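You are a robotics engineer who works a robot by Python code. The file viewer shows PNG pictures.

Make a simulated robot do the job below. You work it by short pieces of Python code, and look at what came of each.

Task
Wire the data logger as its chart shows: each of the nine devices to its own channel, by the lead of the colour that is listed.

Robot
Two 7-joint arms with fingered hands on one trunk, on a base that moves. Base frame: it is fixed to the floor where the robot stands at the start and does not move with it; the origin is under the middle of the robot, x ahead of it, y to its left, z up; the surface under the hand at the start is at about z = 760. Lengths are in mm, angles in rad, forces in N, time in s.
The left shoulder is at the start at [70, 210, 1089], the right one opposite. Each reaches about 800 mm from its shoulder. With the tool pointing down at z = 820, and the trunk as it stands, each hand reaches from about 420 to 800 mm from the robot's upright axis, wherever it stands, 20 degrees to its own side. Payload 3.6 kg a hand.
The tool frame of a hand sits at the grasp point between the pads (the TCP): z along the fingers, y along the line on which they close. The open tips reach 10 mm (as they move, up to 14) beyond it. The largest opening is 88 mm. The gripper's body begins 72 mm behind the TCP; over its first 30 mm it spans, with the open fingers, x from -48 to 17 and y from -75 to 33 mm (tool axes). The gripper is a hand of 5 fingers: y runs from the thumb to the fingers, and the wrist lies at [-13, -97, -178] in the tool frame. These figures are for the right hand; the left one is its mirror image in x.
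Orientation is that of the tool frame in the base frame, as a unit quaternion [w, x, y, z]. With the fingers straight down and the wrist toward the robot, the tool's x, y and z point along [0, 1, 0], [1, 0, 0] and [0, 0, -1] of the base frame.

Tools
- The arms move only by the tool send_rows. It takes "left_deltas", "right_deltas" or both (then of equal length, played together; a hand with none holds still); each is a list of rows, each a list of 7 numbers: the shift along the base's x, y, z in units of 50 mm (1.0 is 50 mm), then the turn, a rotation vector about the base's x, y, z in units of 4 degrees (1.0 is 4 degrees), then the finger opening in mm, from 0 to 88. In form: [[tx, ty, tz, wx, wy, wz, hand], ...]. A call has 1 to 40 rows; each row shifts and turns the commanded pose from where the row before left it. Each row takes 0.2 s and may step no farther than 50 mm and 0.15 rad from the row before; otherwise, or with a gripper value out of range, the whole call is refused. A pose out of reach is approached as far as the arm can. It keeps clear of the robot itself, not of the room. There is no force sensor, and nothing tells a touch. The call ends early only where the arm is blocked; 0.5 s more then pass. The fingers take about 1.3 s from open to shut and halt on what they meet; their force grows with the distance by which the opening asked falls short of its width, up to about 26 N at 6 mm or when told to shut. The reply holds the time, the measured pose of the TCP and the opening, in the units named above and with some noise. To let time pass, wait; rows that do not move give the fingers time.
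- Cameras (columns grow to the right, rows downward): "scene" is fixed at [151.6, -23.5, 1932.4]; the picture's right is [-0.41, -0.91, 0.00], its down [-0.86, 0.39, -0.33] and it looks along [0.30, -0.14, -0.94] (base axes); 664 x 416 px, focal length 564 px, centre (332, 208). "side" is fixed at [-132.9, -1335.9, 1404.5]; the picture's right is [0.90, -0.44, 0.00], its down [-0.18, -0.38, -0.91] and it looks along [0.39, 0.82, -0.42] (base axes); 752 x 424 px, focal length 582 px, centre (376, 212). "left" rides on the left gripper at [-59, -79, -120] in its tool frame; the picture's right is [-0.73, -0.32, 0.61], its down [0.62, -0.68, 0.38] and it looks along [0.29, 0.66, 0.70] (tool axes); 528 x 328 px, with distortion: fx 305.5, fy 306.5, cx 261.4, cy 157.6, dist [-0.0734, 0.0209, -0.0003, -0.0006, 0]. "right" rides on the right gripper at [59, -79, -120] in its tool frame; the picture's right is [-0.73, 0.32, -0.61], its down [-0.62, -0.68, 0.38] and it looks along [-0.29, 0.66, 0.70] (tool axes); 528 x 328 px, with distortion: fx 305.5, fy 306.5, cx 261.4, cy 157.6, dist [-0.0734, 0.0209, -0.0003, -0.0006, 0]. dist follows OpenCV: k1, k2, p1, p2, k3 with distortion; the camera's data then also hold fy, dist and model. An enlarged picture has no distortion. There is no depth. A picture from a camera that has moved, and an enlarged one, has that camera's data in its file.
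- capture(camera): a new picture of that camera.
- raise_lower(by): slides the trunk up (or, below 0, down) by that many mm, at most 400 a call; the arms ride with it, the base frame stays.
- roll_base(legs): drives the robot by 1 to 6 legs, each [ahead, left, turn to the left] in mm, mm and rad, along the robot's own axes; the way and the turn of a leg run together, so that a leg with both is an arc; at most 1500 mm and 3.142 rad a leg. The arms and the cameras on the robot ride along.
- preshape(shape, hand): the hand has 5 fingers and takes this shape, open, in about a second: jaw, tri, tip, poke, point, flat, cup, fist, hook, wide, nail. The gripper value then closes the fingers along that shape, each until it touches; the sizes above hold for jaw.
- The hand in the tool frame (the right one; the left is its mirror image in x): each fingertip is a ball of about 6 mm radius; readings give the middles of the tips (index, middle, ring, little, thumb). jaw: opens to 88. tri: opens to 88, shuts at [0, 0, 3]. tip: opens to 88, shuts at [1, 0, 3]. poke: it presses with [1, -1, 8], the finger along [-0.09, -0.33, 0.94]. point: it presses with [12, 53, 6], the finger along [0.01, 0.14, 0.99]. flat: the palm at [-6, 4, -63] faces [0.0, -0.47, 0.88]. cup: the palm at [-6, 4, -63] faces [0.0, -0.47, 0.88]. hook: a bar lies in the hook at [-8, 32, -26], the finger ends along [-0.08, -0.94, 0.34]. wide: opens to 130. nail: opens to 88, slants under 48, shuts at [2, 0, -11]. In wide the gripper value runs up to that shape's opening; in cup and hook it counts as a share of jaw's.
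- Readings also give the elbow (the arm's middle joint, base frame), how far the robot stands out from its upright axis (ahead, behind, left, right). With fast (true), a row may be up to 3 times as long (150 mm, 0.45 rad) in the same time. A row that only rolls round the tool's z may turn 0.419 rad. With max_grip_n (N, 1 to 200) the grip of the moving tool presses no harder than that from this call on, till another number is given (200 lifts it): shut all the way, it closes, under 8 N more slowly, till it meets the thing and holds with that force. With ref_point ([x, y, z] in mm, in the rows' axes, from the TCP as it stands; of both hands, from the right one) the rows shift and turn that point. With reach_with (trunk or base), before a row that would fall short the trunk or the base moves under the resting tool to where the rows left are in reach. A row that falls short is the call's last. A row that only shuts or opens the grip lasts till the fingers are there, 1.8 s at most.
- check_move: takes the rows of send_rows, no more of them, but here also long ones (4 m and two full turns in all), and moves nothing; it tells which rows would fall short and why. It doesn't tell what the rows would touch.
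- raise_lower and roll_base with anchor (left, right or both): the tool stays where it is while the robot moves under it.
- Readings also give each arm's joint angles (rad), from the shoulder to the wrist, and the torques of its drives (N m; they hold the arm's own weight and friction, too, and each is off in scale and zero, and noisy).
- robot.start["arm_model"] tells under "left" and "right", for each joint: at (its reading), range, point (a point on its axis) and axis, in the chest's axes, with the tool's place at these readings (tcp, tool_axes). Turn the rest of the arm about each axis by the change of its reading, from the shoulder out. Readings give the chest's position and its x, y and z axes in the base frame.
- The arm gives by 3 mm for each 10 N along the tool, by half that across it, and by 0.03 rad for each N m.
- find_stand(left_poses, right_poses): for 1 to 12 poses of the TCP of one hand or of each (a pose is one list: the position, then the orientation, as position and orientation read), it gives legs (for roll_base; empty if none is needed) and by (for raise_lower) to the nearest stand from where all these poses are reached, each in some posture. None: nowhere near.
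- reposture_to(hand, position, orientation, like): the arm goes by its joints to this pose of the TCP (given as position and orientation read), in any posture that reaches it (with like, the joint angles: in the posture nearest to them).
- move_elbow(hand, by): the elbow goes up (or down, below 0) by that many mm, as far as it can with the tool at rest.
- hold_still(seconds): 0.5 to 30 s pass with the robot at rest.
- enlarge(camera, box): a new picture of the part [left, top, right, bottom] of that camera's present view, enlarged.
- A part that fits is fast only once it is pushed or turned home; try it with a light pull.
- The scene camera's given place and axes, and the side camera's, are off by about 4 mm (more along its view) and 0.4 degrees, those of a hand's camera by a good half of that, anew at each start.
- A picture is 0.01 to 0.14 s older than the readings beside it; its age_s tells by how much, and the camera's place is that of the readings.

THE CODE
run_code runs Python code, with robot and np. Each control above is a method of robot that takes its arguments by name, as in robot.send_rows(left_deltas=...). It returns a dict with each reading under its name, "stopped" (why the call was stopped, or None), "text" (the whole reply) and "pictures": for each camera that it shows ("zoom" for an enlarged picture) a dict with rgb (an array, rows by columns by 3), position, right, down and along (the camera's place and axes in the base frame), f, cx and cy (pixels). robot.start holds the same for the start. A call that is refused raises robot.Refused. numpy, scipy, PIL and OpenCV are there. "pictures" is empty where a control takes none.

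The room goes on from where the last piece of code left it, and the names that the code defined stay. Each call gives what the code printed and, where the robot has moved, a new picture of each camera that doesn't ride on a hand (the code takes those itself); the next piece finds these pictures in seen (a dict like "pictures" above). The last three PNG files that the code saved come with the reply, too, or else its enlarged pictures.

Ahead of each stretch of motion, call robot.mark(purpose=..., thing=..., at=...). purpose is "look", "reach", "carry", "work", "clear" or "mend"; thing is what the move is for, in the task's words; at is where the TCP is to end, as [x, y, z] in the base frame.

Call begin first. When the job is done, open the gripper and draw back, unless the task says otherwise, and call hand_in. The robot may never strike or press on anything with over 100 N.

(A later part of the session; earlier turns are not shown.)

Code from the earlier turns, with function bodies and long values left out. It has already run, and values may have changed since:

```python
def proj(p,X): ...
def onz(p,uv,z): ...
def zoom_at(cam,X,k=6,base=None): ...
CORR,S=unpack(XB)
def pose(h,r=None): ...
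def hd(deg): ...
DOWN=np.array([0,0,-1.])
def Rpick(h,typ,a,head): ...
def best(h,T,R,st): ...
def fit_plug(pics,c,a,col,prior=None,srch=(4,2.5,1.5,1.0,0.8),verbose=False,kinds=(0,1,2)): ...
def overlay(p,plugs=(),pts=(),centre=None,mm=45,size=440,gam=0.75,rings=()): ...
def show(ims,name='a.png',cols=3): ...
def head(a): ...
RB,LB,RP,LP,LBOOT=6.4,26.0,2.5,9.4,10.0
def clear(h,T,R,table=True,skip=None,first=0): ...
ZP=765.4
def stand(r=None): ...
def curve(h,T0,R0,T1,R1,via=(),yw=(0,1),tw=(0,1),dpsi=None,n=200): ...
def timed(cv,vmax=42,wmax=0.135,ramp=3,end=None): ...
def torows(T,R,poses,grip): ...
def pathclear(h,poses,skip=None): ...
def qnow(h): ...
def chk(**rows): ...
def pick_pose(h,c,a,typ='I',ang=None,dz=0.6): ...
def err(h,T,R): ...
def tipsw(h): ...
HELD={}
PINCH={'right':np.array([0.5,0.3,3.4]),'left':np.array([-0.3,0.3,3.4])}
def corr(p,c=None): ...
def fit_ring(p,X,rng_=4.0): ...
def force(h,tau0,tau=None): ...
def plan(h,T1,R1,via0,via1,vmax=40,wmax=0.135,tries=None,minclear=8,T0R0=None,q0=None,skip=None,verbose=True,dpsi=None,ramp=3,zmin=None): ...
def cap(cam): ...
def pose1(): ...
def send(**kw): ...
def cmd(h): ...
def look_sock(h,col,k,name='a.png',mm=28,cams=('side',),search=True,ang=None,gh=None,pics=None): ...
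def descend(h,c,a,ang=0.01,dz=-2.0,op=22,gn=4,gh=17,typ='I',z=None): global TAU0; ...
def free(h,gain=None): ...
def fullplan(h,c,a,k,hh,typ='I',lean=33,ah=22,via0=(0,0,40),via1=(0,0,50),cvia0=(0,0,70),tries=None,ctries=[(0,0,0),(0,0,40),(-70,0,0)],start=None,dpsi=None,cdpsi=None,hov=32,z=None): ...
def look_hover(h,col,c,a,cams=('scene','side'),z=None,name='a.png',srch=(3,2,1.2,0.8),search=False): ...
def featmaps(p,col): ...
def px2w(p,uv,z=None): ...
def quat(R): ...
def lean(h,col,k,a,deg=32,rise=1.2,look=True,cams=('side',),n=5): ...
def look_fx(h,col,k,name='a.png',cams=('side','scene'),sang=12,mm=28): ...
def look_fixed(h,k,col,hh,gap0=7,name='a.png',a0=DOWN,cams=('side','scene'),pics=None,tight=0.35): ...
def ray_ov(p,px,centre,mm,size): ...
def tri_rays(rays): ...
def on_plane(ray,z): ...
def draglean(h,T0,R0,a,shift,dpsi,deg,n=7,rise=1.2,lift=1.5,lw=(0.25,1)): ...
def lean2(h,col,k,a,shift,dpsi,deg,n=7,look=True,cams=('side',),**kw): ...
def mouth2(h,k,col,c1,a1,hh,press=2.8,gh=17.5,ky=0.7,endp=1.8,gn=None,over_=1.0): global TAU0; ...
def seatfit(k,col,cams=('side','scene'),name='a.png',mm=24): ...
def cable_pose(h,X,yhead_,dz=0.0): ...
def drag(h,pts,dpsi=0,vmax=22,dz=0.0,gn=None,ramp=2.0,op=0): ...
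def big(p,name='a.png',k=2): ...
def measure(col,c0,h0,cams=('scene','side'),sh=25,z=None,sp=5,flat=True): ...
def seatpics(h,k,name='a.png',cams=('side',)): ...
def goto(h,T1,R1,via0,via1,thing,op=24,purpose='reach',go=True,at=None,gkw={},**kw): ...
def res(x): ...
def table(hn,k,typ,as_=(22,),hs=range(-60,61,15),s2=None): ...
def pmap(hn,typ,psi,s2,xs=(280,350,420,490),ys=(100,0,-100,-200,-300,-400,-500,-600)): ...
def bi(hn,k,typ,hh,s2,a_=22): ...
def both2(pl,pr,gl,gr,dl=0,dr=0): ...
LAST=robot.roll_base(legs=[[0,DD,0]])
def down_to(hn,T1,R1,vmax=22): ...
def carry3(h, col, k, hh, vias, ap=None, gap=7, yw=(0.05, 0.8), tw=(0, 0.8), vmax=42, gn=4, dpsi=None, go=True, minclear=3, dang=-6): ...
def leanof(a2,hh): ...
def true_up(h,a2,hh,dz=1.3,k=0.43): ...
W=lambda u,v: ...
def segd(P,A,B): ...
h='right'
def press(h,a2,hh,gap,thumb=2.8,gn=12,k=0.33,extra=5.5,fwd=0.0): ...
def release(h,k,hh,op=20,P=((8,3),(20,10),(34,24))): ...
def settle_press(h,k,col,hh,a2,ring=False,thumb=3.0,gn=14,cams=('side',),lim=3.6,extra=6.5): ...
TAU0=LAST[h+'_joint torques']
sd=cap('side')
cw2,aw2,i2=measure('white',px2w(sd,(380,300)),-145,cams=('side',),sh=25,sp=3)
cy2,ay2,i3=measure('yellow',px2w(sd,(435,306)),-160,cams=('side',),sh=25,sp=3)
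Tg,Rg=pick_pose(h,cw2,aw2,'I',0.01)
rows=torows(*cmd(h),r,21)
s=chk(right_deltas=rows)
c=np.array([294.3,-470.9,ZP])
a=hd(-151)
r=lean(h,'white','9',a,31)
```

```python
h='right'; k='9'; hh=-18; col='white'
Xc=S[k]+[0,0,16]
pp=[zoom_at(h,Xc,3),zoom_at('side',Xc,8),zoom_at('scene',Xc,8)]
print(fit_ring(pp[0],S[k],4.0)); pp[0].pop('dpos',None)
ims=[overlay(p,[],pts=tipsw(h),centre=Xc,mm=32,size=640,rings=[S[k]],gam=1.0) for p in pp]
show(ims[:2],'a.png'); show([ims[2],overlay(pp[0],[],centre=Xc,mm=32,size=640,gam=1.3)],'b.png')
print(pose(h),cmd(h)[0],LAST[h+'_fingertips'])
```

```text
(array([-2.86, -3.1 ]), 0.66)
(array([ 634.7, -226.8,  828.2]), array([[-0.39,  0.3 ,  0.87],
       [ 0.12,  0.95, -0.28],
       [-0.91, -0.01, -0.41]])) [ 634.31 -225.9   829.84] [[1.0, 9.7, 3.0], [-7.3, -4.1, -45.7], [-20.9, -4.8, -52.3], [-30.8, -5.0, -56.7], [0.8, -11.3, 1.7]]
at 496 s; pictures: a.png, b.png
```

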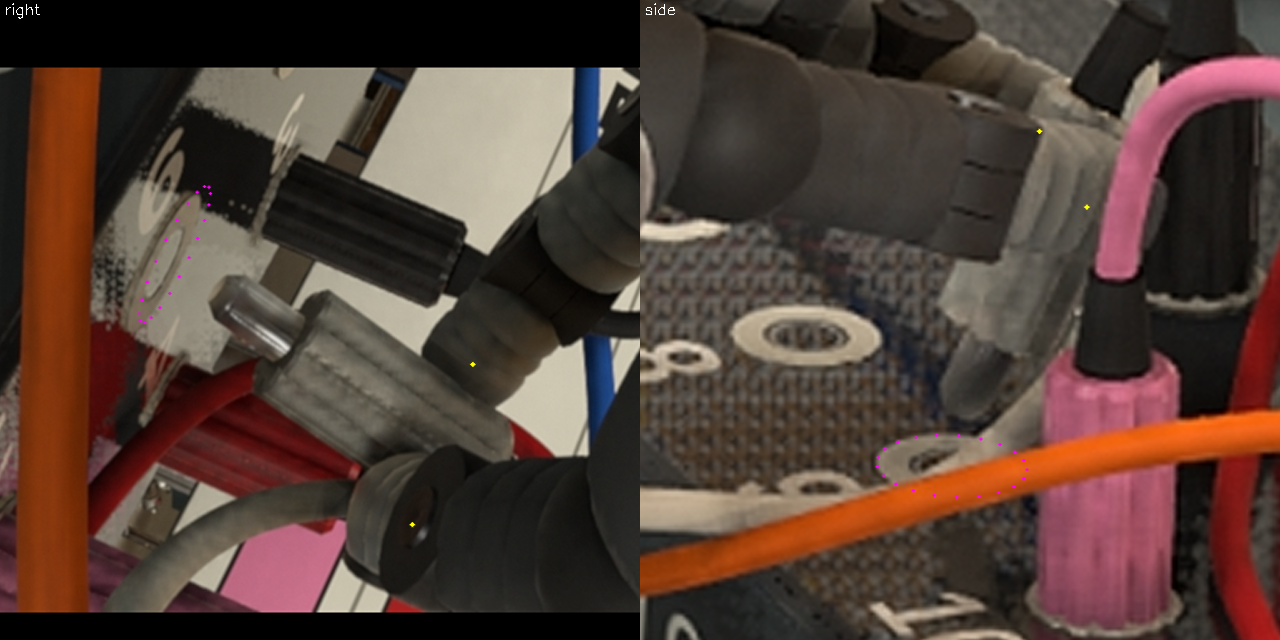

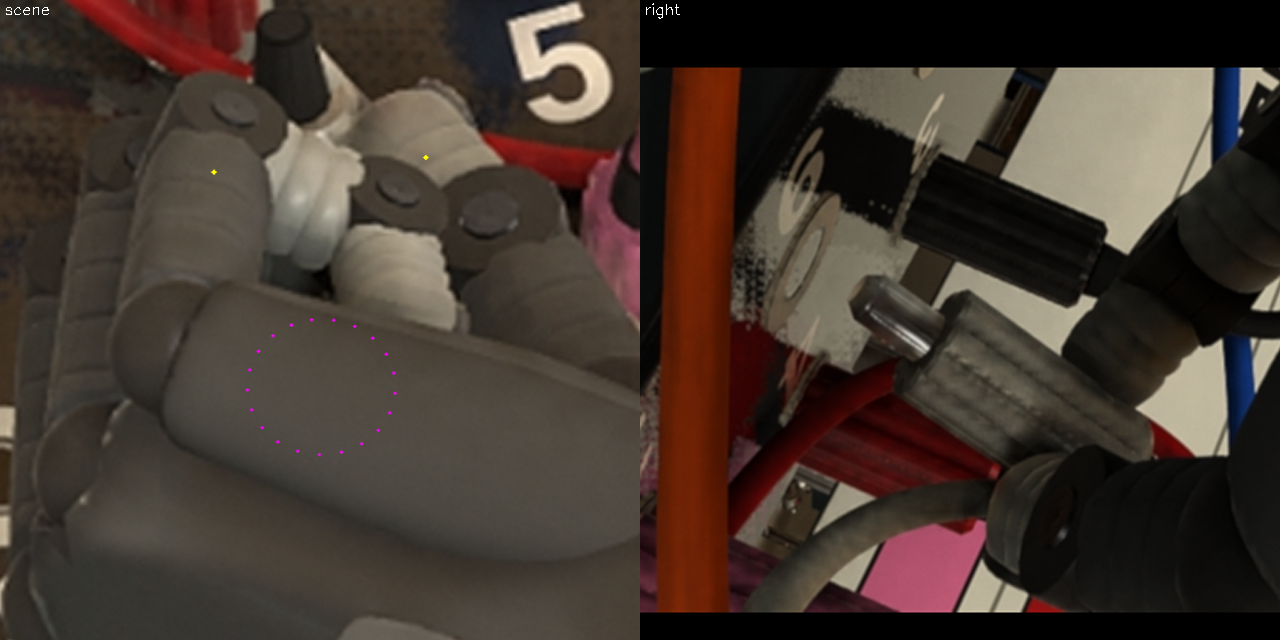

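```python
def rr_(i,px): return ray_ov(pp[i],px,Xc,32,640)
sh=np.array([12,-8])
ball,e1=tri_rays([rr_(0,np.array([236,303])+sh),rr_(1,[328,392])]); print('ball',ball-S[k],e1)
face,e2=tri_rays([rr_(0,np.array([288,342])+sh),rr_(1,[356,322])]); print('face',face-S[k],e2)
boot,e3=tri_rays([rr_(2,[285,26]),rr_(1,[500,14])]); print('boot',boot-S[k],e3)
a_=ball-boot; print(np.linalg.norm(a_)); a_/=np.linalg.norm(a_); print(a_,leanof(a_,hh))
c_=ball-a_*(LB/2+LP-2.5)
pp[0]['dpos']=-(corr(pp[0])['right']*(-1.2)+corr(pp[0])['down']*0.8)
show([overlay(p,[(c_,a_)],pts=[ball,boot],centre=Xc,mm=32,size=520,rings=[S[k]],gam=0.9) for p in pp],'a.png')
```

```text
ball [ 1.1  -0.5   8.19] [0.1, 0.1]
face [ 3.9  -0.89 14.86] [0.47, 0.47]
boot [16.8  -3.86 47.55] [0.15, 0.15]
42.51043809393468
[-0.37  0.08 -0.93] [21.53  2.23]
at 496 s; pictures: a.png
```

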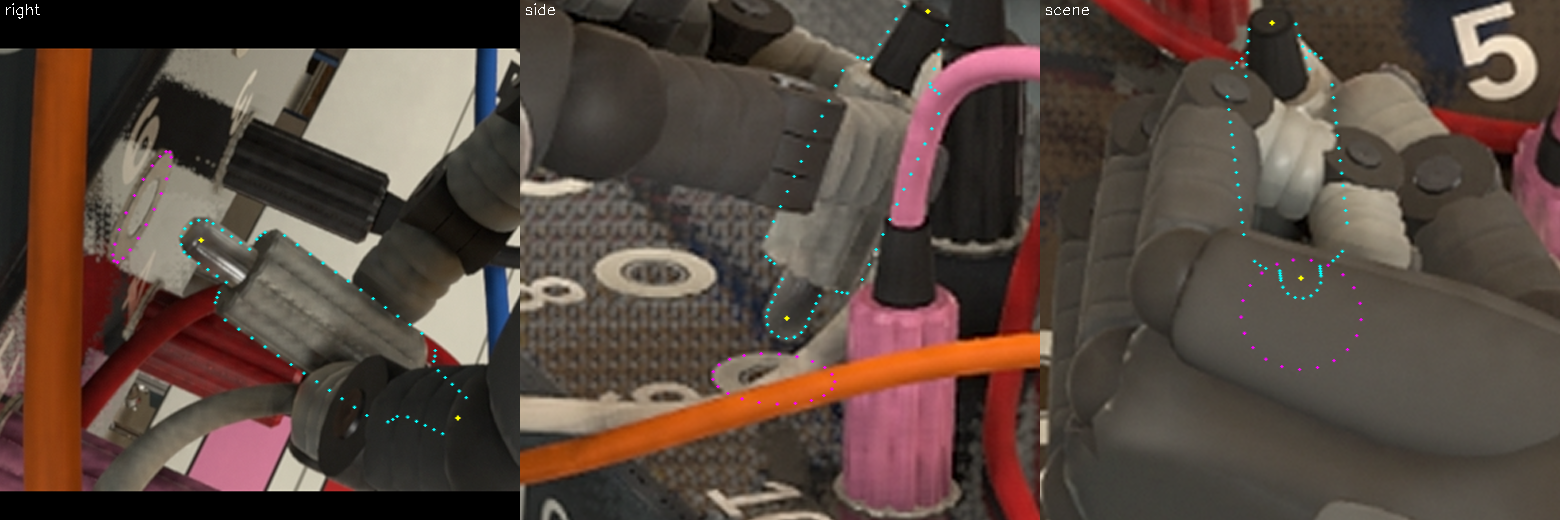

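```python
mouth2(h,k,col,c_,a_,hh,press=3.8,gh=19,ky=1.0,over_=1.08)
Xc=S[k]+[0,0,20]
pp=[zoom_at(h,Xc,2.6),zoom_at('side',Xc,8),zoom_at('scene',Xc,8)]
print(fit_ring(pp[0],S[k],4.0)); pp[0].pop('dpos',None)
show([overlay(p,[(S[k]+[0,0,19.5],DOWN)],pts=tipsw(h),centre=Xc,mm=32,size=520,rings=[S[k]],gam=0.9) for p in pp],'a.png')
print(pose(h)[0]-cmd(h)[0])
```

```text
moved [-11.41   2.79  -9.37] F [-1.03 -0.1  -2.09] [1.0, 9.7, 3.0] [-1.2, -11.4, 2.2]
(array([-2.22, -4.14]), 0.57)
[-0.71  1.11  2.33]
at 498 s; pictures: scene, side, a.png
```

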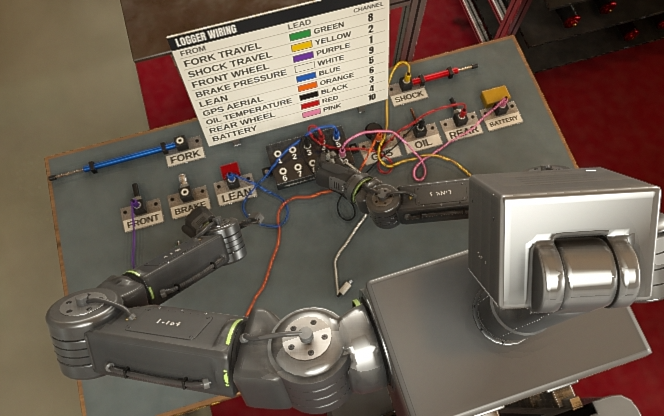

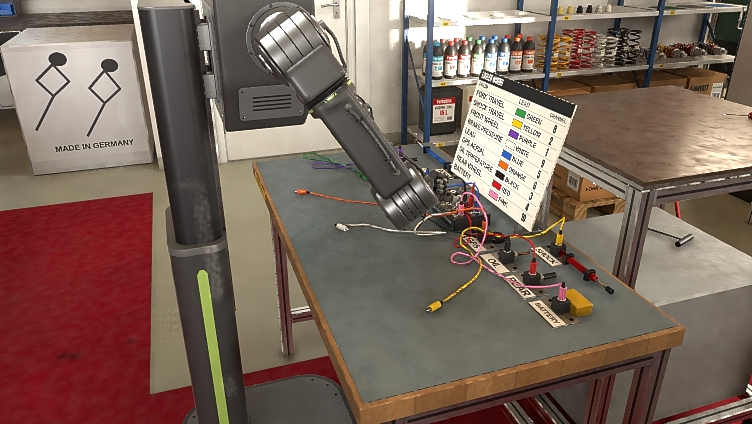

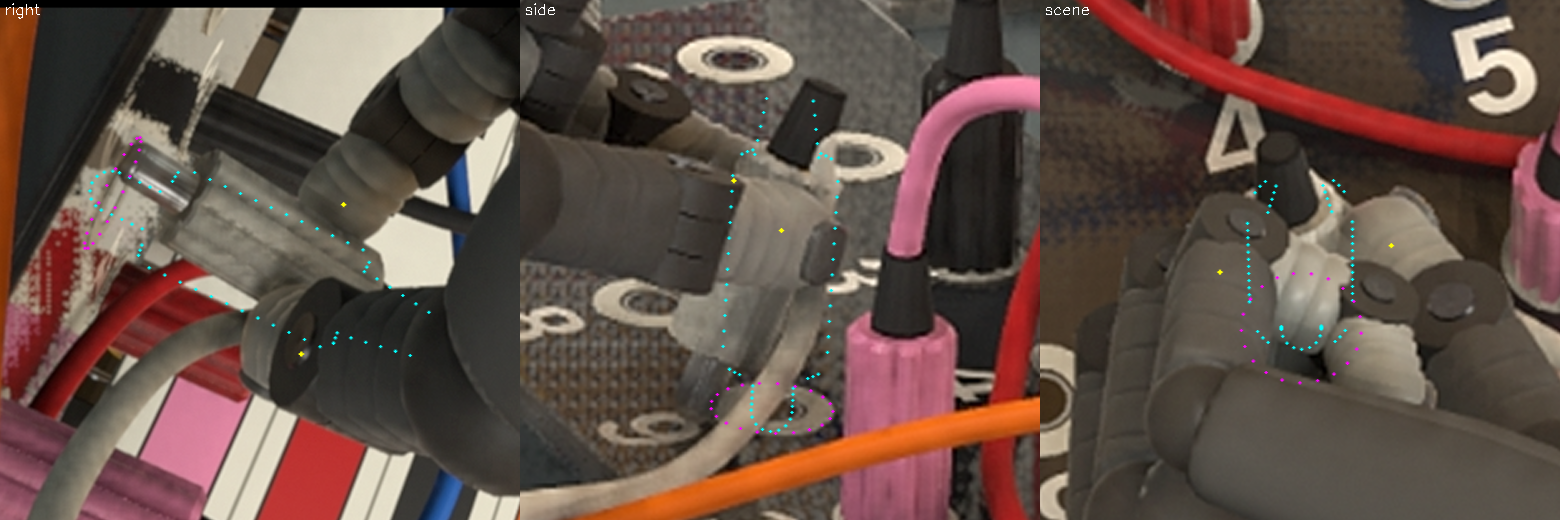

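```python
Xc=S[k]+[-4,1,10]
pp=[zoom_at(h,Xc,3.2),zoom_at('side',Xc,10),zoom_at('scene',S[k]+[0,0,20],8)]
ims=[overlay(p,[],centre=Xc,mm=20,size=640,rings=[S[k]],gam=1.0) for p in pp[:2]]
show(ims,'a.png')
print(pose(h)[0],cmd(h)[0])
```

```text
[ 622.2 -222.   822.8] [ 622.91 -223.11  820.47]
at 498 s; pictures: a.png
```

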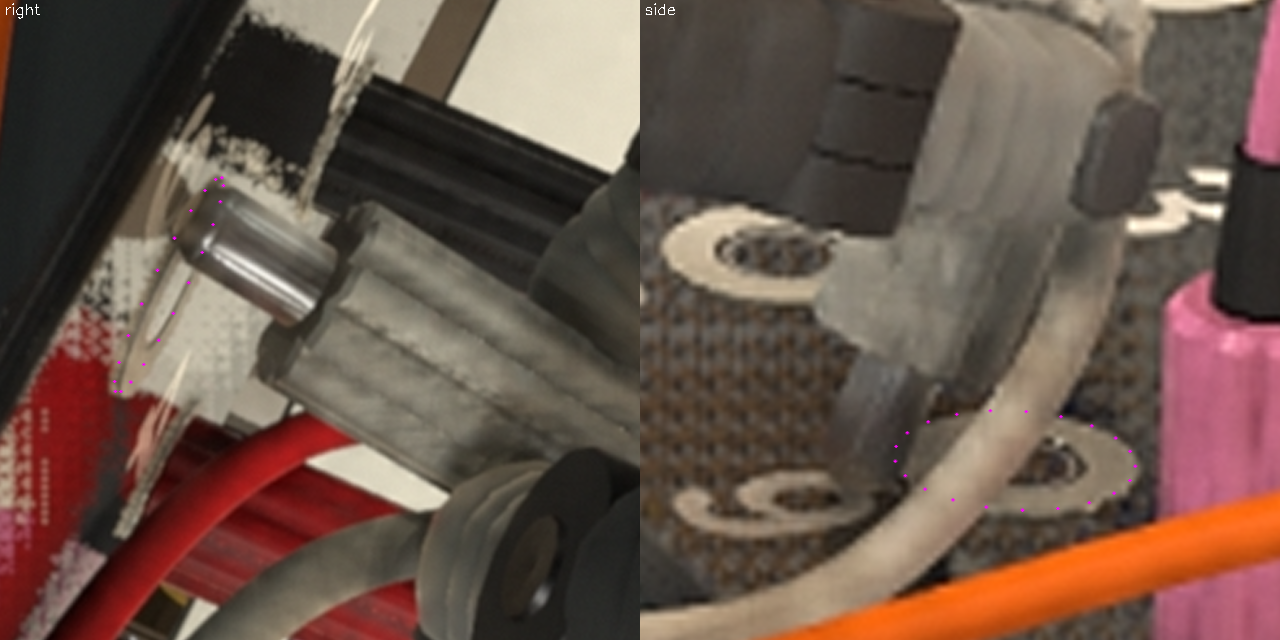

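```python
def rr_(i,px): return ray_ov(pp[i],px,Xc,20,640)
sh=np.array([-2,-7])
ball,e1=tri_rays([rr_(0,np.array([220,229])+sh),rr_(1,[227,458])]); print('ball',ball-S[k],e1)
face,e2=tri_rays([rr_(0,np.array([312,290])+sh),rr_(1,[262,350])]); print('face',face-S[k],e2)
print(onz(corr(pp[1]),proj(corr(pp[1]),ball),S[k][2]+2.5)-S[k])
p3=[zoom_at('side',S[k]+[0,0,40],10),pp[2]]
show([overlay(p,[],centre=S[k]+[0,0,40],mm=20,size=500,gam=1.0) for p in p3],'a.png')
```

```text
ball [-9.72  2.23  1.78] [0.57, 0.57]
face [-7.71  1.84  8.57] [0.21, 0.21]
[-10.6    0.92   2.5 ]
at 498 s; pictures: a.png
```

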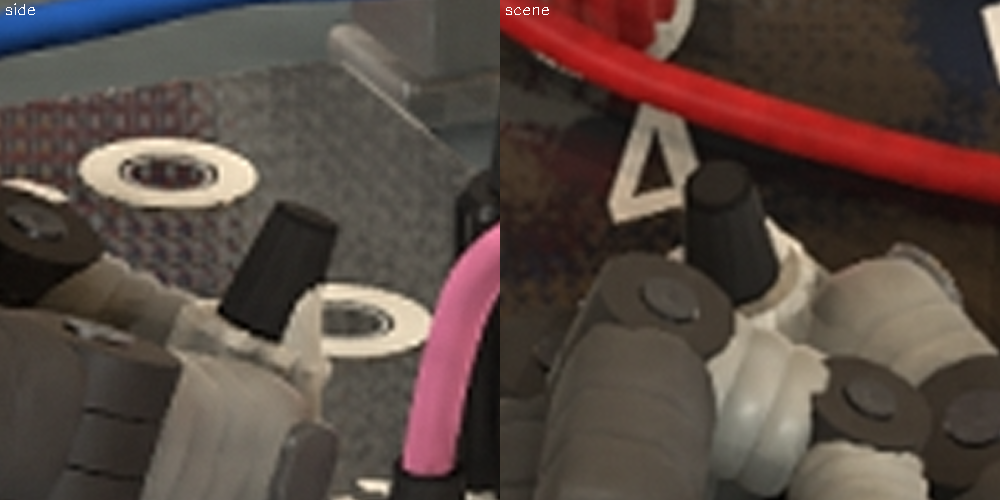

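```python
boot,e3=tri_rays([ray_ov(p3[0],[306,214],S[k]+[0,0,40],20,500),ray_ov(p3[1],[220,185],S[k]+[0,0,40],20,500)]); print('boot',boot-S[k],e3)
a_=ball-boot; print(np.linalg.norm(a_)); a_/=np.linalg.norm(a_); print(a_,leanof(a_,hh))
T0,R0=cmd(h); e=np.array([9.9,-1.9,0])
robot.mark(purpose='mend',thing='white plug into socket 9',at=(S[k]+[0,0,18]).round(0).tolist())
ds=[e*0.2+[0,0,3.0],e*0.8+[0,0,3.2],e+[0,0,1.0],e+[0,0,-3.0]]
send(**{h+'_deltas':torows(T0,R0,[(T0+x,R0) for x in ds],0)}); print(force(h,TAU0),pose(h)[0]-cmd(h)[0])
Xc=S[k]+[0,0,10]
pp=[zoom_at(h,Xc,3.2),zoom_at('side',Xc,10)]
show([overlay(p,[],centre=Xc,mm=20,size=640,rings=[S[k]],gam=1.0) for p in pp[:2]],'a.png')
```

```text
boot [ 5.34  0.25 42.02] [0.01, 0.01]
43.002788730556105
[-0.35  0.05 -0.94] [19.89  3.69]
[ 0.75  0.8  -3.87] [ 0.29 -0.49  1.93]
at 499 s; pictures: scene, side, a.png
```

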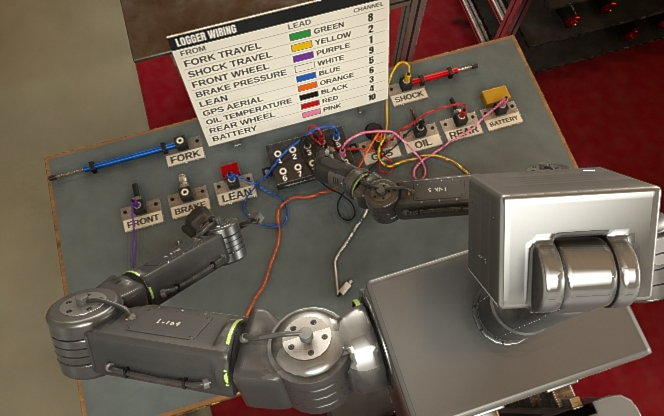

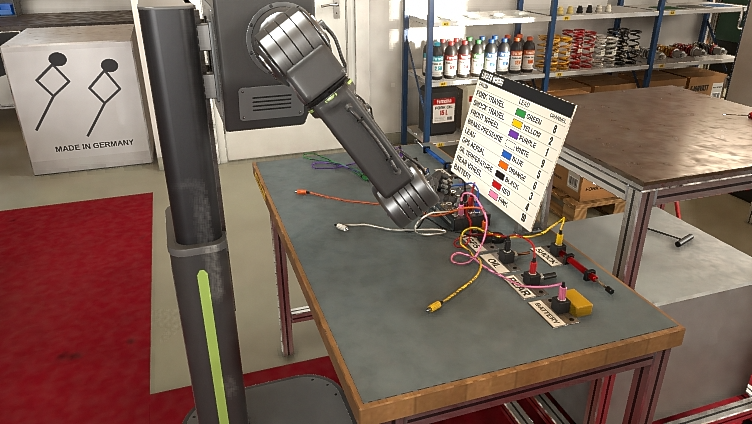

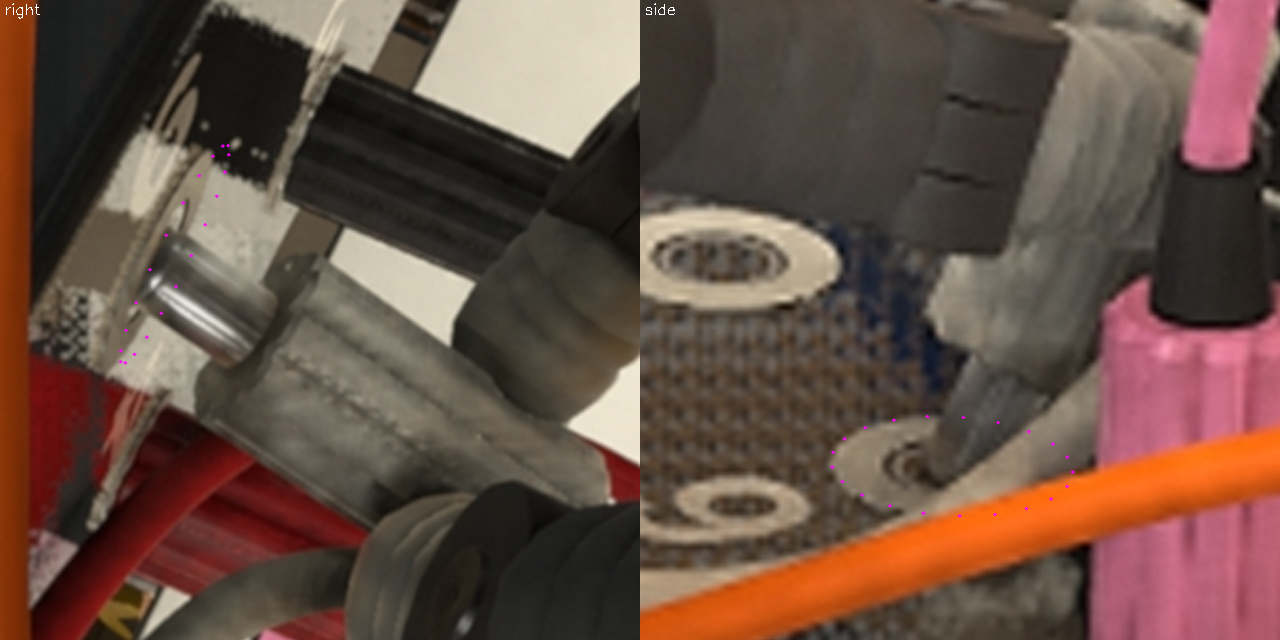

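```python
def arc(h,a1,hh,gh=19,over_=1.08,ky=1.0,endp=1.8,p0=0.0):
    T0,R0=cmd(h); d=hd(hh); y=np.cross([0,0,1],d); L=gh+LP-2.5; u=(d*(a1@d)*over_+y*(a1@y)*ky)*L; nu=np.linalg.norm(u); z0=L*abs(a1[2]); full=L*np.hypot(a1[0],a1[1])
    ss=[0.15,0.42,0.72,0.94,1] if nu>7 else [0.3,0.7,1] if nu>3.5 else [0.5,1]; ex=np.linspace(0,1,len(ss))**2*endp
    ds=[np.r_[0,0,-p0-x+np.sqrt(L*L-(full*(1-s))**2)-z0]+u*s for s,x in zip(ss,ex)]
    send(**{h+'_deltas':torows(T0,R0,[(T0+x,R0) for x in ds],0)}); print('moved',ds[-1],'F',force(h,TAU0),LAST[h+'_fingertips'][0],LAST[h+'_fingertips'][4],pose(h)[0]-cmd(h)[0])
def look3(h,k,name='a.png',mm=30,size=520,zc=22,c=None,a=DOWN,gam=0.9):
    global pp,Xc,MMSZ
    Xc=S[k]+[0,0,zc]; pp=[zoom_at(h,Xc,2.5),zoom_at('side',Xc,8),zoom_at('scene',Xc,8)]; MMSZ=(mm,size)
    show([overlay(p,[(S[k]+[0,0,19.5] if c is None else c,a)],centre=Xc,mm=mm,size=size,rings=[S[k]],gam=gam) for p in pp],name)
def bootlean(k,hh,side_px,scene_px,z0=0):
    b,e=tri_rays([ray_ov(pp[1],side_px,Xc,*MMSZ),ray_ov(pp[2],scene_px,Xc,*MMSZ)]); v=S[k]+[0,0,z0]-b; a=v/np.linalg.norm(v); print('boot',b-S[k],e,'gap %.1f'%(np.linalg.norm(b-S[k])-36),'lean',leanof(a,hh)); return a
robot.mark(purpose='work',thing='white plug into socket 9',at=(S[k]+[0,0,18]).round(0).tolist())
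d=hd(hh); y=np.cross([0,0,1],d); a1=-(d*np.sin(np.radians(22.5))+y*np.sin(np.radians(3))); a1[2]=-np.sqrt(1-a1@a1)
arc(h,a1,hh,gh=19,p0=0.4)
look3(h,k)
```

```text
moved [-10.6    2.02  -0.19] F [ 0.69  0.52 -0.71] [1.3, 7.1, 1.9] [0.1, -8.5, 0.9] [-0.91 -0.21  1.12]
at 502 s; pictures: scene, side, a.png
```

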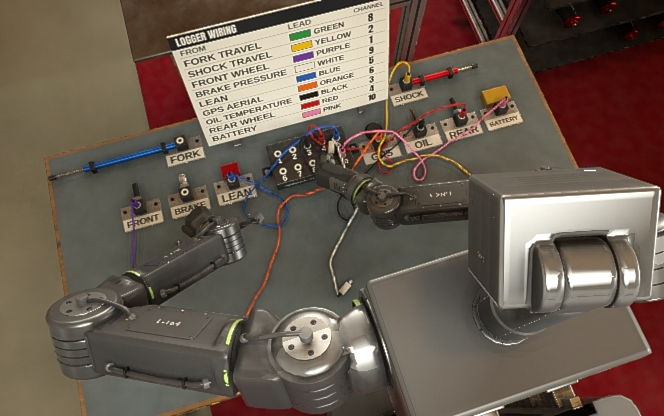

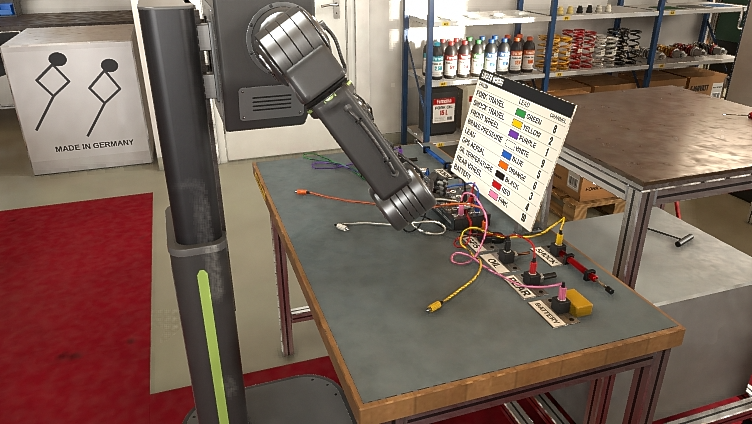

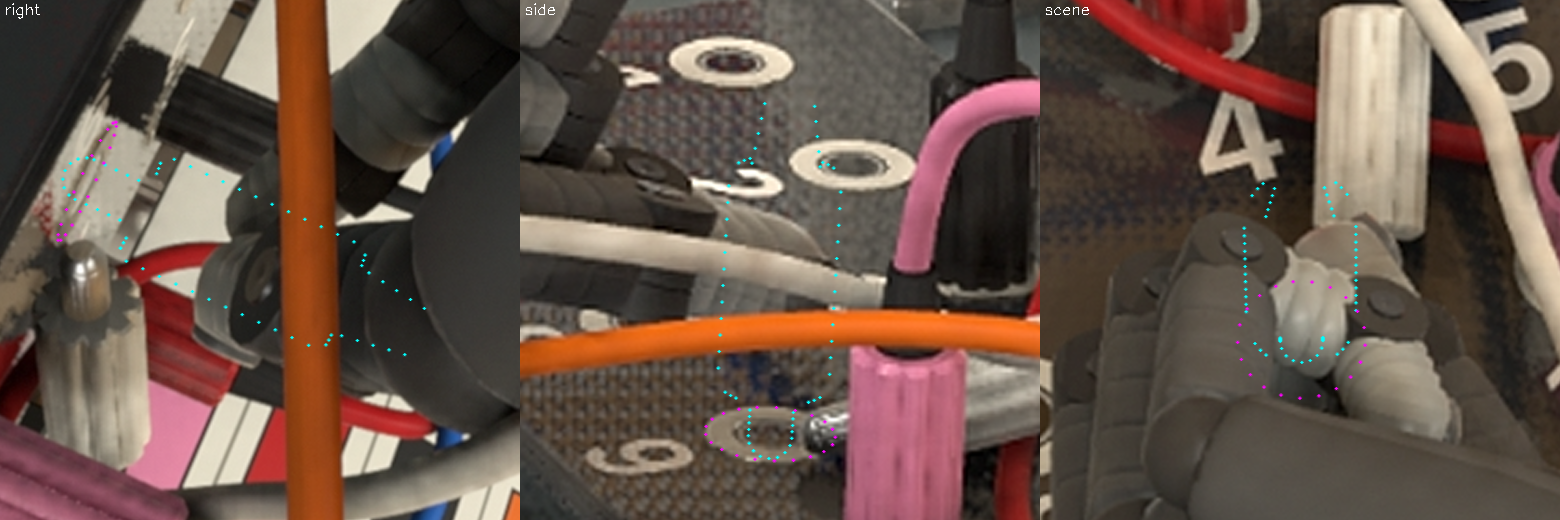

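```python
Xc=np.array([645,-236,803.])
pp=[zoom_at(h,Xc,1.6),zoom_at('side',Xc,6),zoom_at('scene',Xc,6)]
show([overlay(p,[],centre=Xc,mm=55,size=640,rings=[S['9']],gam=0.9) for p in pp[1:]],'a.png')
p=cap(h); big(p,'b.png',2)
print(pose(h),LAST[h+'_fingertips'],LAST[h+'_opening'] if h+'_opening' in LAST else [kk for kk in LAST.keys()])
```

```text
(array([ 621.3, -223.2,  818.4]), array([[-0.39,  0.3 ,  0.87],
       [ 0.12,  0.95, -0.28],
       [-0.91, -0.01, -0.41]])) [[1.3, 7.1, 1.9], [-7.3, -4.1, -45.7], [-20.9, -4.8, -52.3], [-30.8, -5.0, -56.7], [0.1, -8.5, 0.9]] ['stopped', 'text', 'time', 'left_position', 'left_orientation', 'left_gripper_width', 'left_shape', 'left_fingertips', 'left_joint angles', 'left_joint torques', 'left_elbow', 'right_position', 'right_orientation', 'right_gripper_width', 'right_shape', 'right_fingertips', 'right_joint angles', 'right_joint torques', 'right_elbow', "right joints allow a turn about the tool's z of", 'trunk travel left (down, up)', 'robot x, y, heading', 'stands out', 'chest position', 'chest axes', 'pictures']
at 506 s; pictures: a.png, b.png
```

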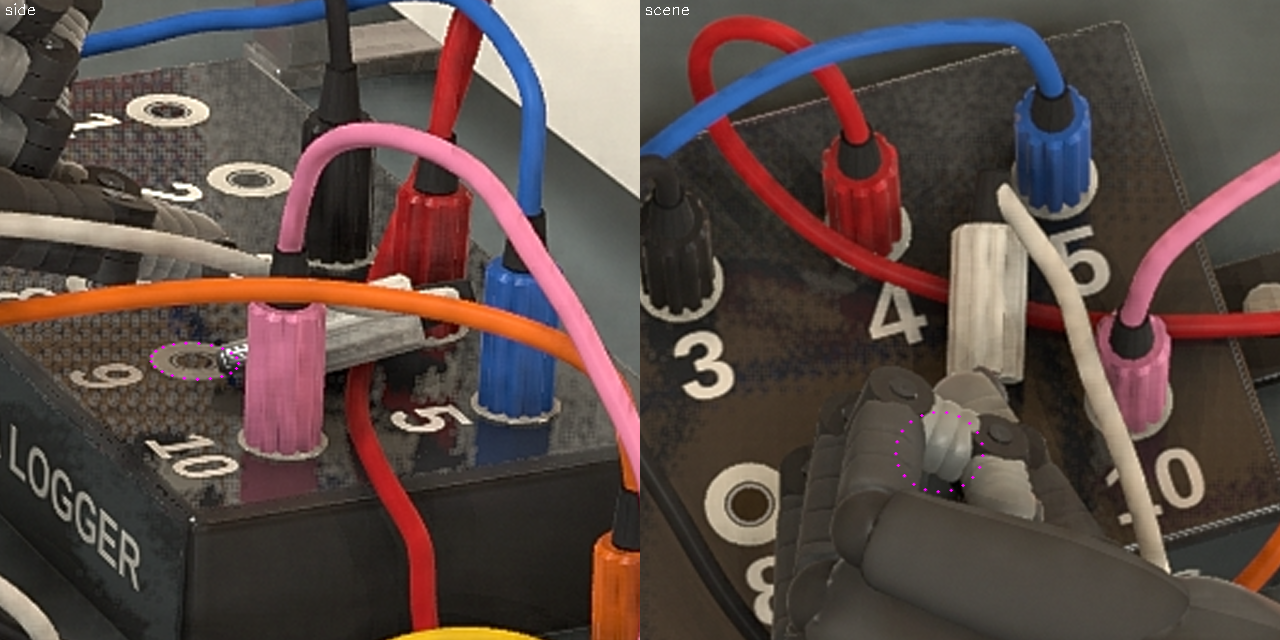

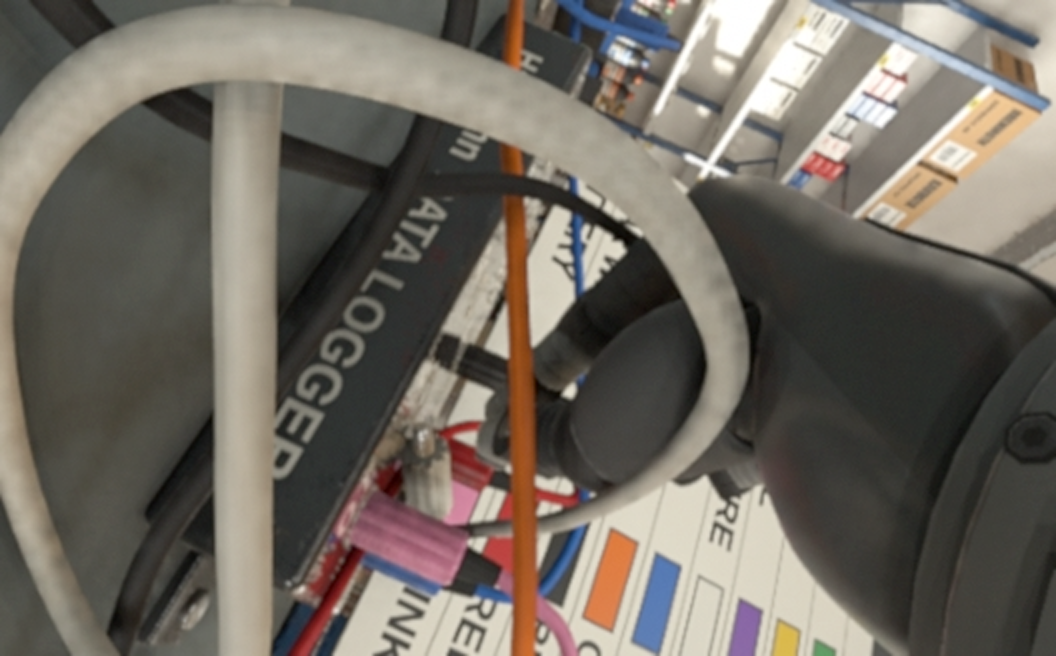

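```python
def r2(i,px): return ray_ov(pp[i],px,Xc,55,640)
ball,e1=tri_rays([r2(1,[231,360]),ray_ov(pp[0],[0,0],Xc,55,640)]) if False else (None,None)
boot,e=tri_rays([r2(1,[468,300]),r2(2,[354,174])]); print('boot tip',boot,e)
rear,e=tri_rays([r2(1,[414,308]),r2(2,[349,232])]); print('rear',rear,e)
a0=hd(160)*np.cos(np.radians(12))+[0,0,-np.sin(np.radians(12))]; c0=rear+a0*13
p3=[zoom_at(h,c0,4),zoom_at('side',c0,10),zoom_at('scene',c0,8)]
cw,aw,info=fit_plug(p3[1:],c0,a0,'white',prior=lambda c2,a2:list((c2-c0)/2)+list((a2-a0)/0.1),srch=(2,1.5,1.2,0.8)); print(cw,head(aw),np.degrees(np.arcsin(aw[2])),info,cw+aw*(13+6.9))
show([overlay(p,[(cw,aw)],mm=32,size=520,gam=0.9) for p in p3],'a.png')
Xw=np.array([560,-230,800.]); p4=[zoom_at('side',Xw,3),zoom_at('scene',Xw,3.2)]
show([overlay(p,[],centre=Xw,mm=150,size=760,gam=0.8) for p in p4],'b.png')
```

```text
boot tip [ 664.93 -251.24  809.08] [0.36, 0.36]
rear [ 656.6  -246.6   807.13] [0.18, 0.18]
[ 645.65 -241.23  803.05] 159.4984176914653 -13.094100104432949 [28, 23] [ 627.49 -234.44  798.54]
at 511 s; pictures: a.png, b.png
```

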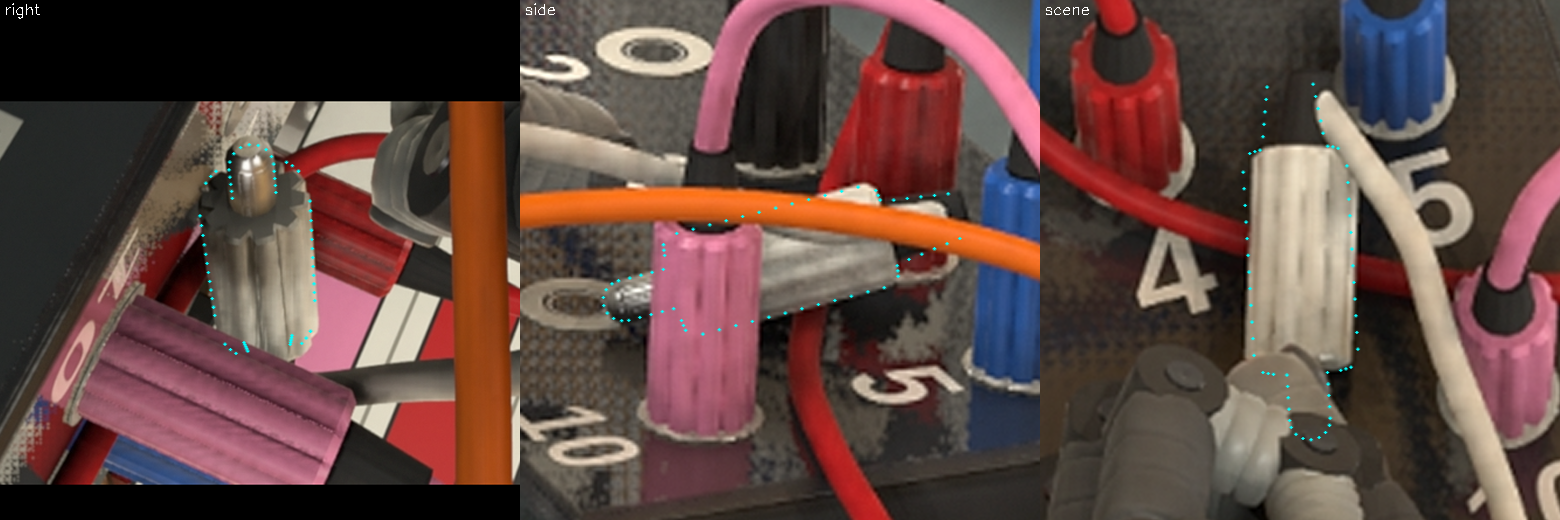

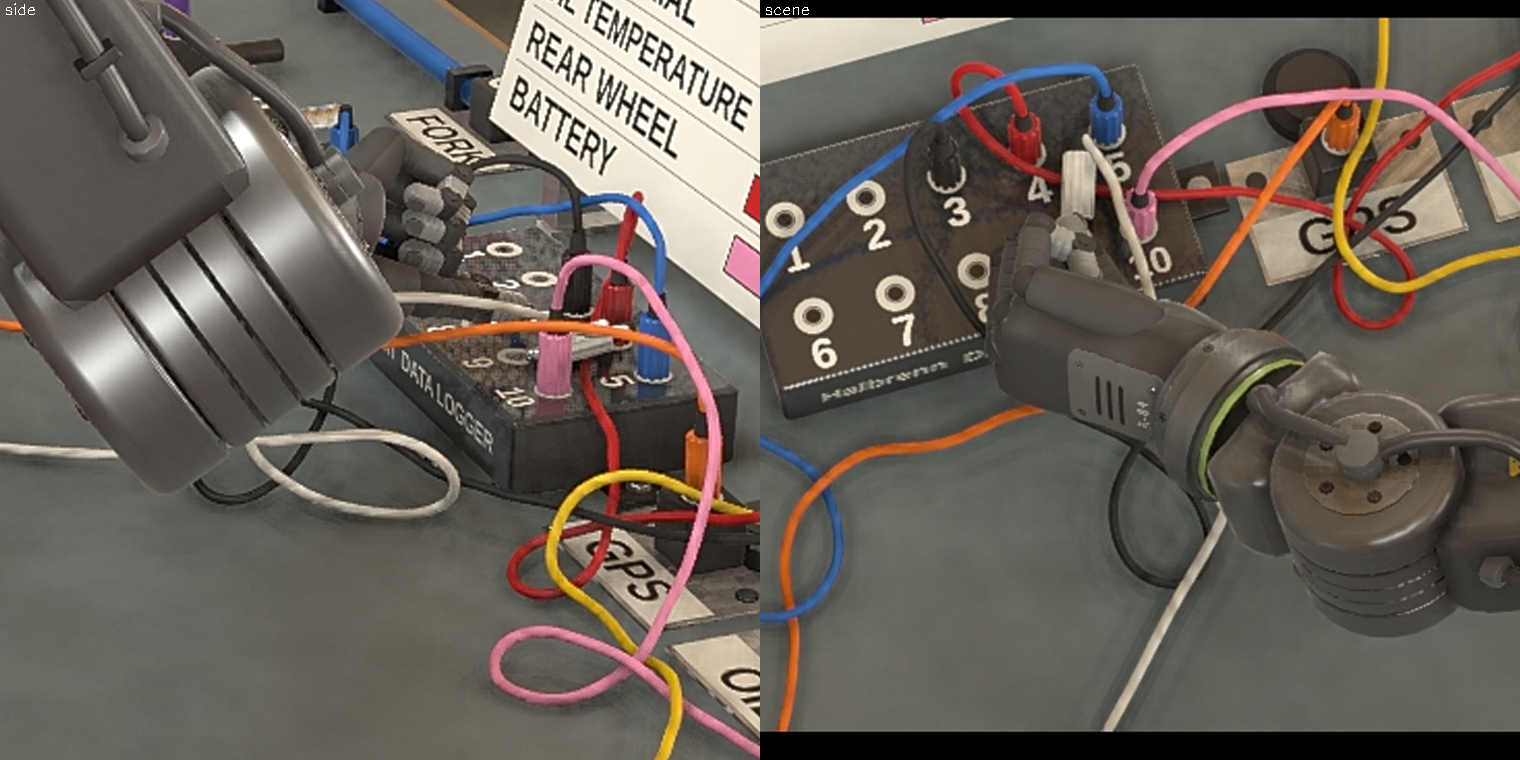

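```python
print(PINCH[h],stand(),qnow(h).round(2))
G=cw-aw*5
for lam in (0.01,8,15,20):
    Rg=Rpick(h,'I',lam,head(aw)); Tg=G-Rg@PINCH[h]
    print(lam,round(float(best(h,Tg,Rg,stand())),2),clear(h,Tg,Rg),clear(h,Tg+[0,0,30],Rg))
for hh_ in (-30,-18,-5,10): print(hh_,bi(h,'9','I',hh_,stand(),24))
```

```text
[0.5 0.3 3.4] (np.float64(115.4), np.float64(-223.7), np.float64(-0.11334201426032012), np.float64(1254.4)) [ 0.57  0.27 -1.47  1.47 -0.74 -0.75  0.28]
0.01 0.62 (0.9, 'plug 4', 15) (8.0, 'plug 4', 0)
8 0.55 (-0.9, 'plug 4', 15) (8.0, 'plug 4', 0)
15 0.45 (-1.5, 'plug 4', 15) (8.0, 'plug 4', 0)
20 -1.0 (-1.4, 'plug 4', 15) (7.9, 'plug 4', 0)
-30 0.5280584475986276
-18 0.6626486270645642
-5 0.7616278027180639
10 0.8246442705681001
at 511 s; pictures: none, as the robot has not moved
```

```python
HELD.pop(h,None)
lam=12; G=cw-aw*4; Rg=Rpick(h,'I',lam,head(aw)); Tg=G-Rg@PINCH[h]; Th=Tg+[-5,2,26]
T0,R0=cmd(h)
ps=plan(h,Th,Rg,np.array([-8,4,30.]),np.array([-14,5,16.]),T0R0=(T0,R0),wmax=0.145,minclear=2,tries=[(0,0,0)])
print(len(ps),pathclear(h,ps))
g=[0]*3+[22]*(len(ps)-3)
rows=torows(T0,R0,ps,g); s=chk(**{h+'_deltas':rows}); print(s)
for T,R in ps: print((T+R@PINCH[h]).round(0),(T+R@np.array([59,-79,-120])).round(0))
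```

```text
right rows 13 dp (0.34, 1.92) clear (4.8, 'plug 10', 7, 9) (0, 0, 0) (0, 1)
13 (4.8, 'plug 10', 7, 10)
every row is in reach
[ 623. -223.  823.] [ 469. -256.  823.]
[ 622. -223.  830.] [ 468. -256.  840.]
[ 622. -223.  836.] [ 470. -257.  862.]
[ 622. -225.  839.] [ 474. -259.  882.]
[ 623. -226.  841.] [ 482. -261.  901.]
[ 625. -227.  842.] [ 491. -265.  918.]
[ 626. -229.  842.] [ 503. -270.  932.]
[ 628. -231.  842.] [ 517. -275.  945.]
[ 630. -233.  842.] [ 532. -282.  956.]
[ 633. -235.  840.] [ 549. -289.  963.]
[ 636. -237.  838.] [ 567. -296.  967.]
[ 640. -239.  834.] [ 580. -301.  966.]
[ 644. -241.  830.] [ 587. -304.  963.]
at 513 s; pictures: scene, side
```

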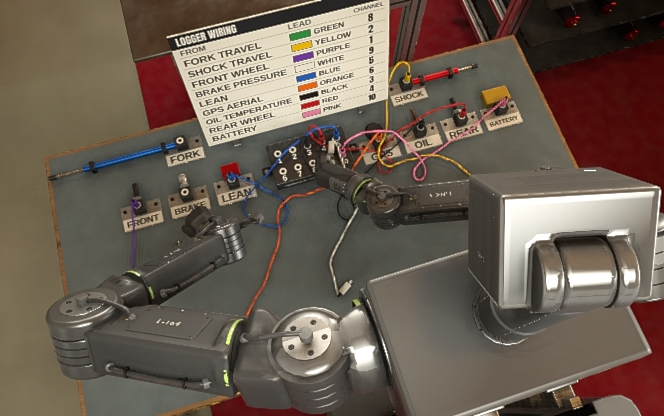

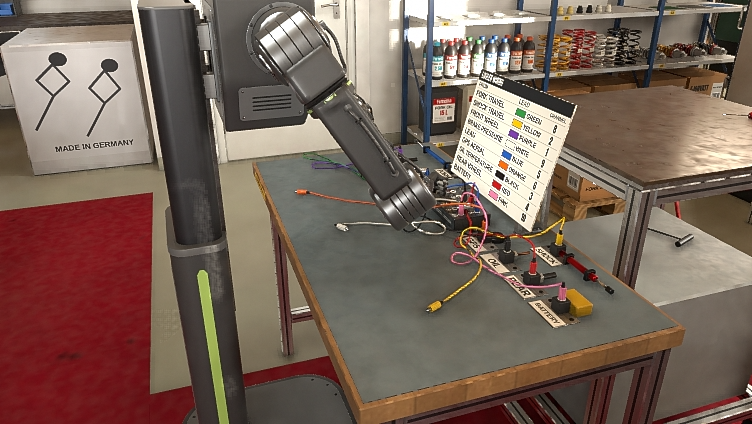

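```python
g=[0]*8+[22]*(len(ps)-8); rows=torows(T0,R0,ps,g)
robot.mark(purpose='mend',thing='white plug fallen on the logger',at=Tg.round(0).tolist())
send(**{h+'_deltas':rows}); err(h,Th,Rg); free(h)
p3=[zoom_at(h,cw,3),zoom_at('side',cw+[0,0,8],7),zoom_at('scene',cw,6)]
show([overlay(p,[(cw,aw)],pts=tipsw(h),mm=40,size=520,gam=0.9,rings=[S['9'],S['4'],S['10']]) for p in p3],'a.png')
```

```text
right t=516.9 pos err [-0.51 -0.51  1.32] rot err deg [0.2  0.09 0.22] open 19.9 q [ 1.    0.17 -1.36  0.9   1.69 -0.93 -0.8 ] m=0.48 chest z 1254.3
reading - commanded [-0.51 -0.51  1.32] [0.2  0.09 0.22]
at 517 s; pictures: scene, side, a.png
```

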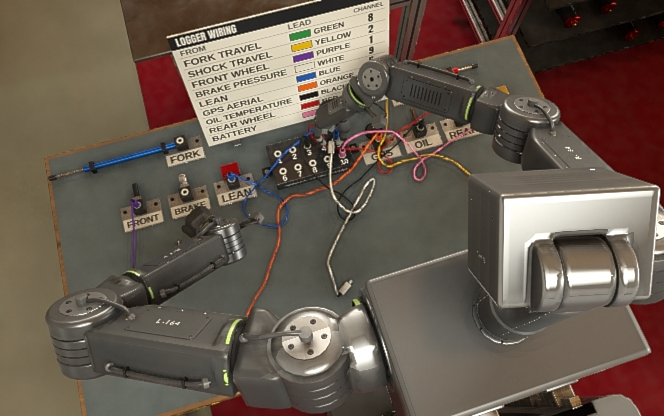

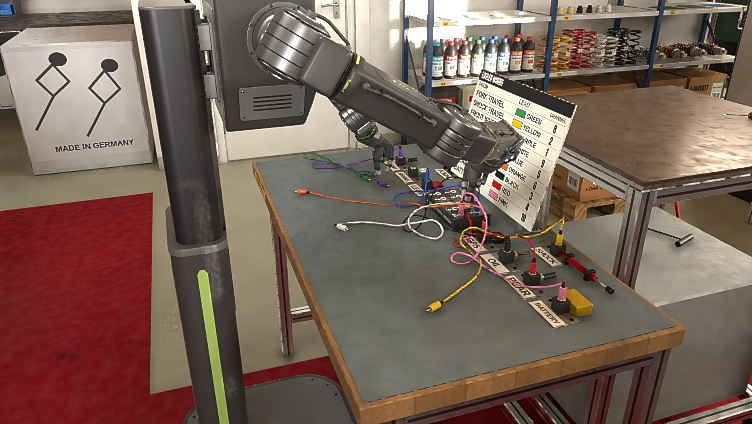

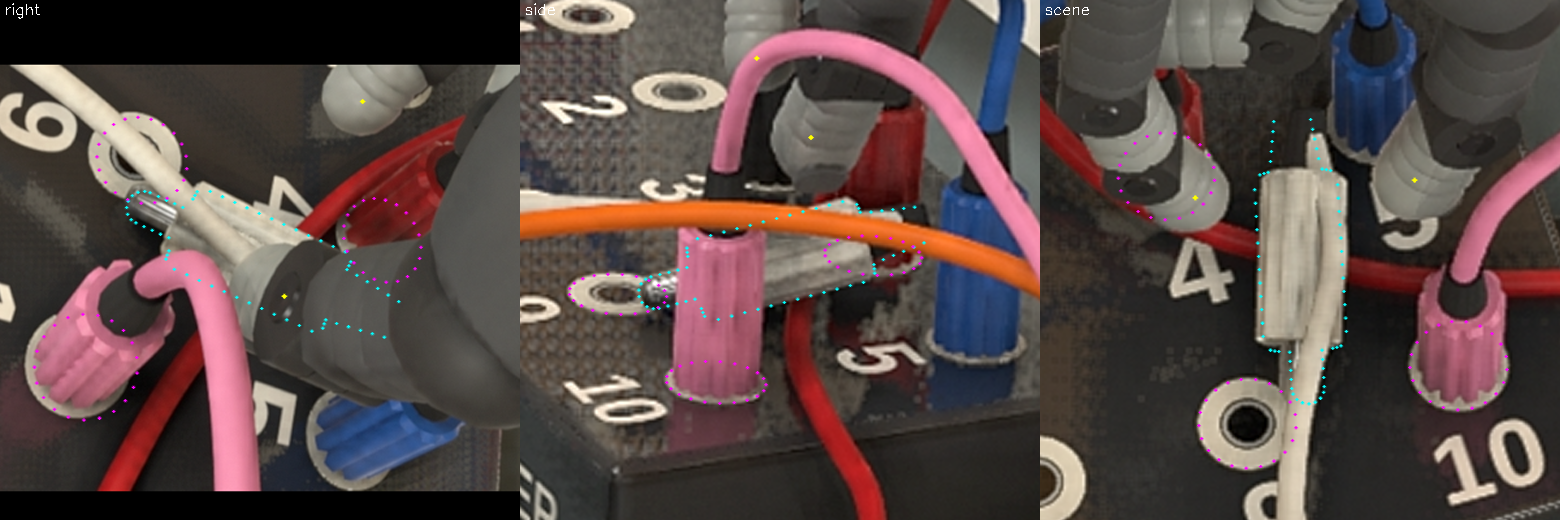

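```python
cw2,aw2,info=fit_plug(p3[1:],cw,aw,'white',prior=lambda c2,a2:list((c2-cw)/1.5)+list((a2-aw)/0.05),srch=(1.5,1.2,0.8)); print(cw2,head(aw2),np.degrees(np.arcsin(aw2[2])),info)
print('ring',fit_ring(p3[0],S['10'],3),p3[0].get('dpos'),fit_ring(p3[0],S['9'],3),p3[0].get('dpos'))
G=cw2-aw2*4.5; Rg=Rpick(h,'I',lam,head(aw2)); Tg=G-Rg@PINCH[h]+[0,0,-1.6]; T0,R0=cmd(h)
ps=timed(curve(h,T0,R0,Tg,Rg,via=[Tg+[-1,0.5,14]],yw=(0,0.7)),vmax=14,ramp=1.6,end=3)
TAU0=LAST[h+'_joint torques']
send(**{h+'_deltas':torows(T0,R0,ps,21)},max_grip_n=4); err(h,Tg,Rg); print('F',force(h,TAU0),LAST[h+'_fingertips'][0],LAST[h+'_fingertips'][4])
p3=[zoom_at(h,cw,3.5),zoom_at('side',cw+[0,0,4],9),zoom_at('scene',cw,7)]
show([overlay(p,[(cw2,aw2)],pts=tipsw(h),mm=30,size=520,gam=0.9,rings=[S['9'],S['10']]) for p in p3],'a.png'); print([t-G for t in tipsw(h)])
```

```text
[ 645.53 -241.38  803.52] 156.53795443984163 -14.95165072818973 [25, 26]
ring (array([-1.46, -0.1 ]), 0.8) [ 1.34 -0.07  0.59] (array([-1.18, -0.78]), 0.73) [ 1.26 -0.63  0.12]
right t=518.4 pos err [-0.1   1.96  5.8 ] rot err deg [ 0.34 -0.46 -0.02] open 19.9 q [ 0.97  0.12 -1.34  0.8   1.69 -0.88 -0.85] m=0.52 chest z 1254.1
F [ -1.54   0.73 -12.84] [0.0, 16.8, 4.5] [-0.1, -16.3, 3.3]
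[array([ 6.75, 17.02,  3.16]), array([ -6.13, -13.49,   4.02])]
at 518 s; pictures: scene, side, a.png
```

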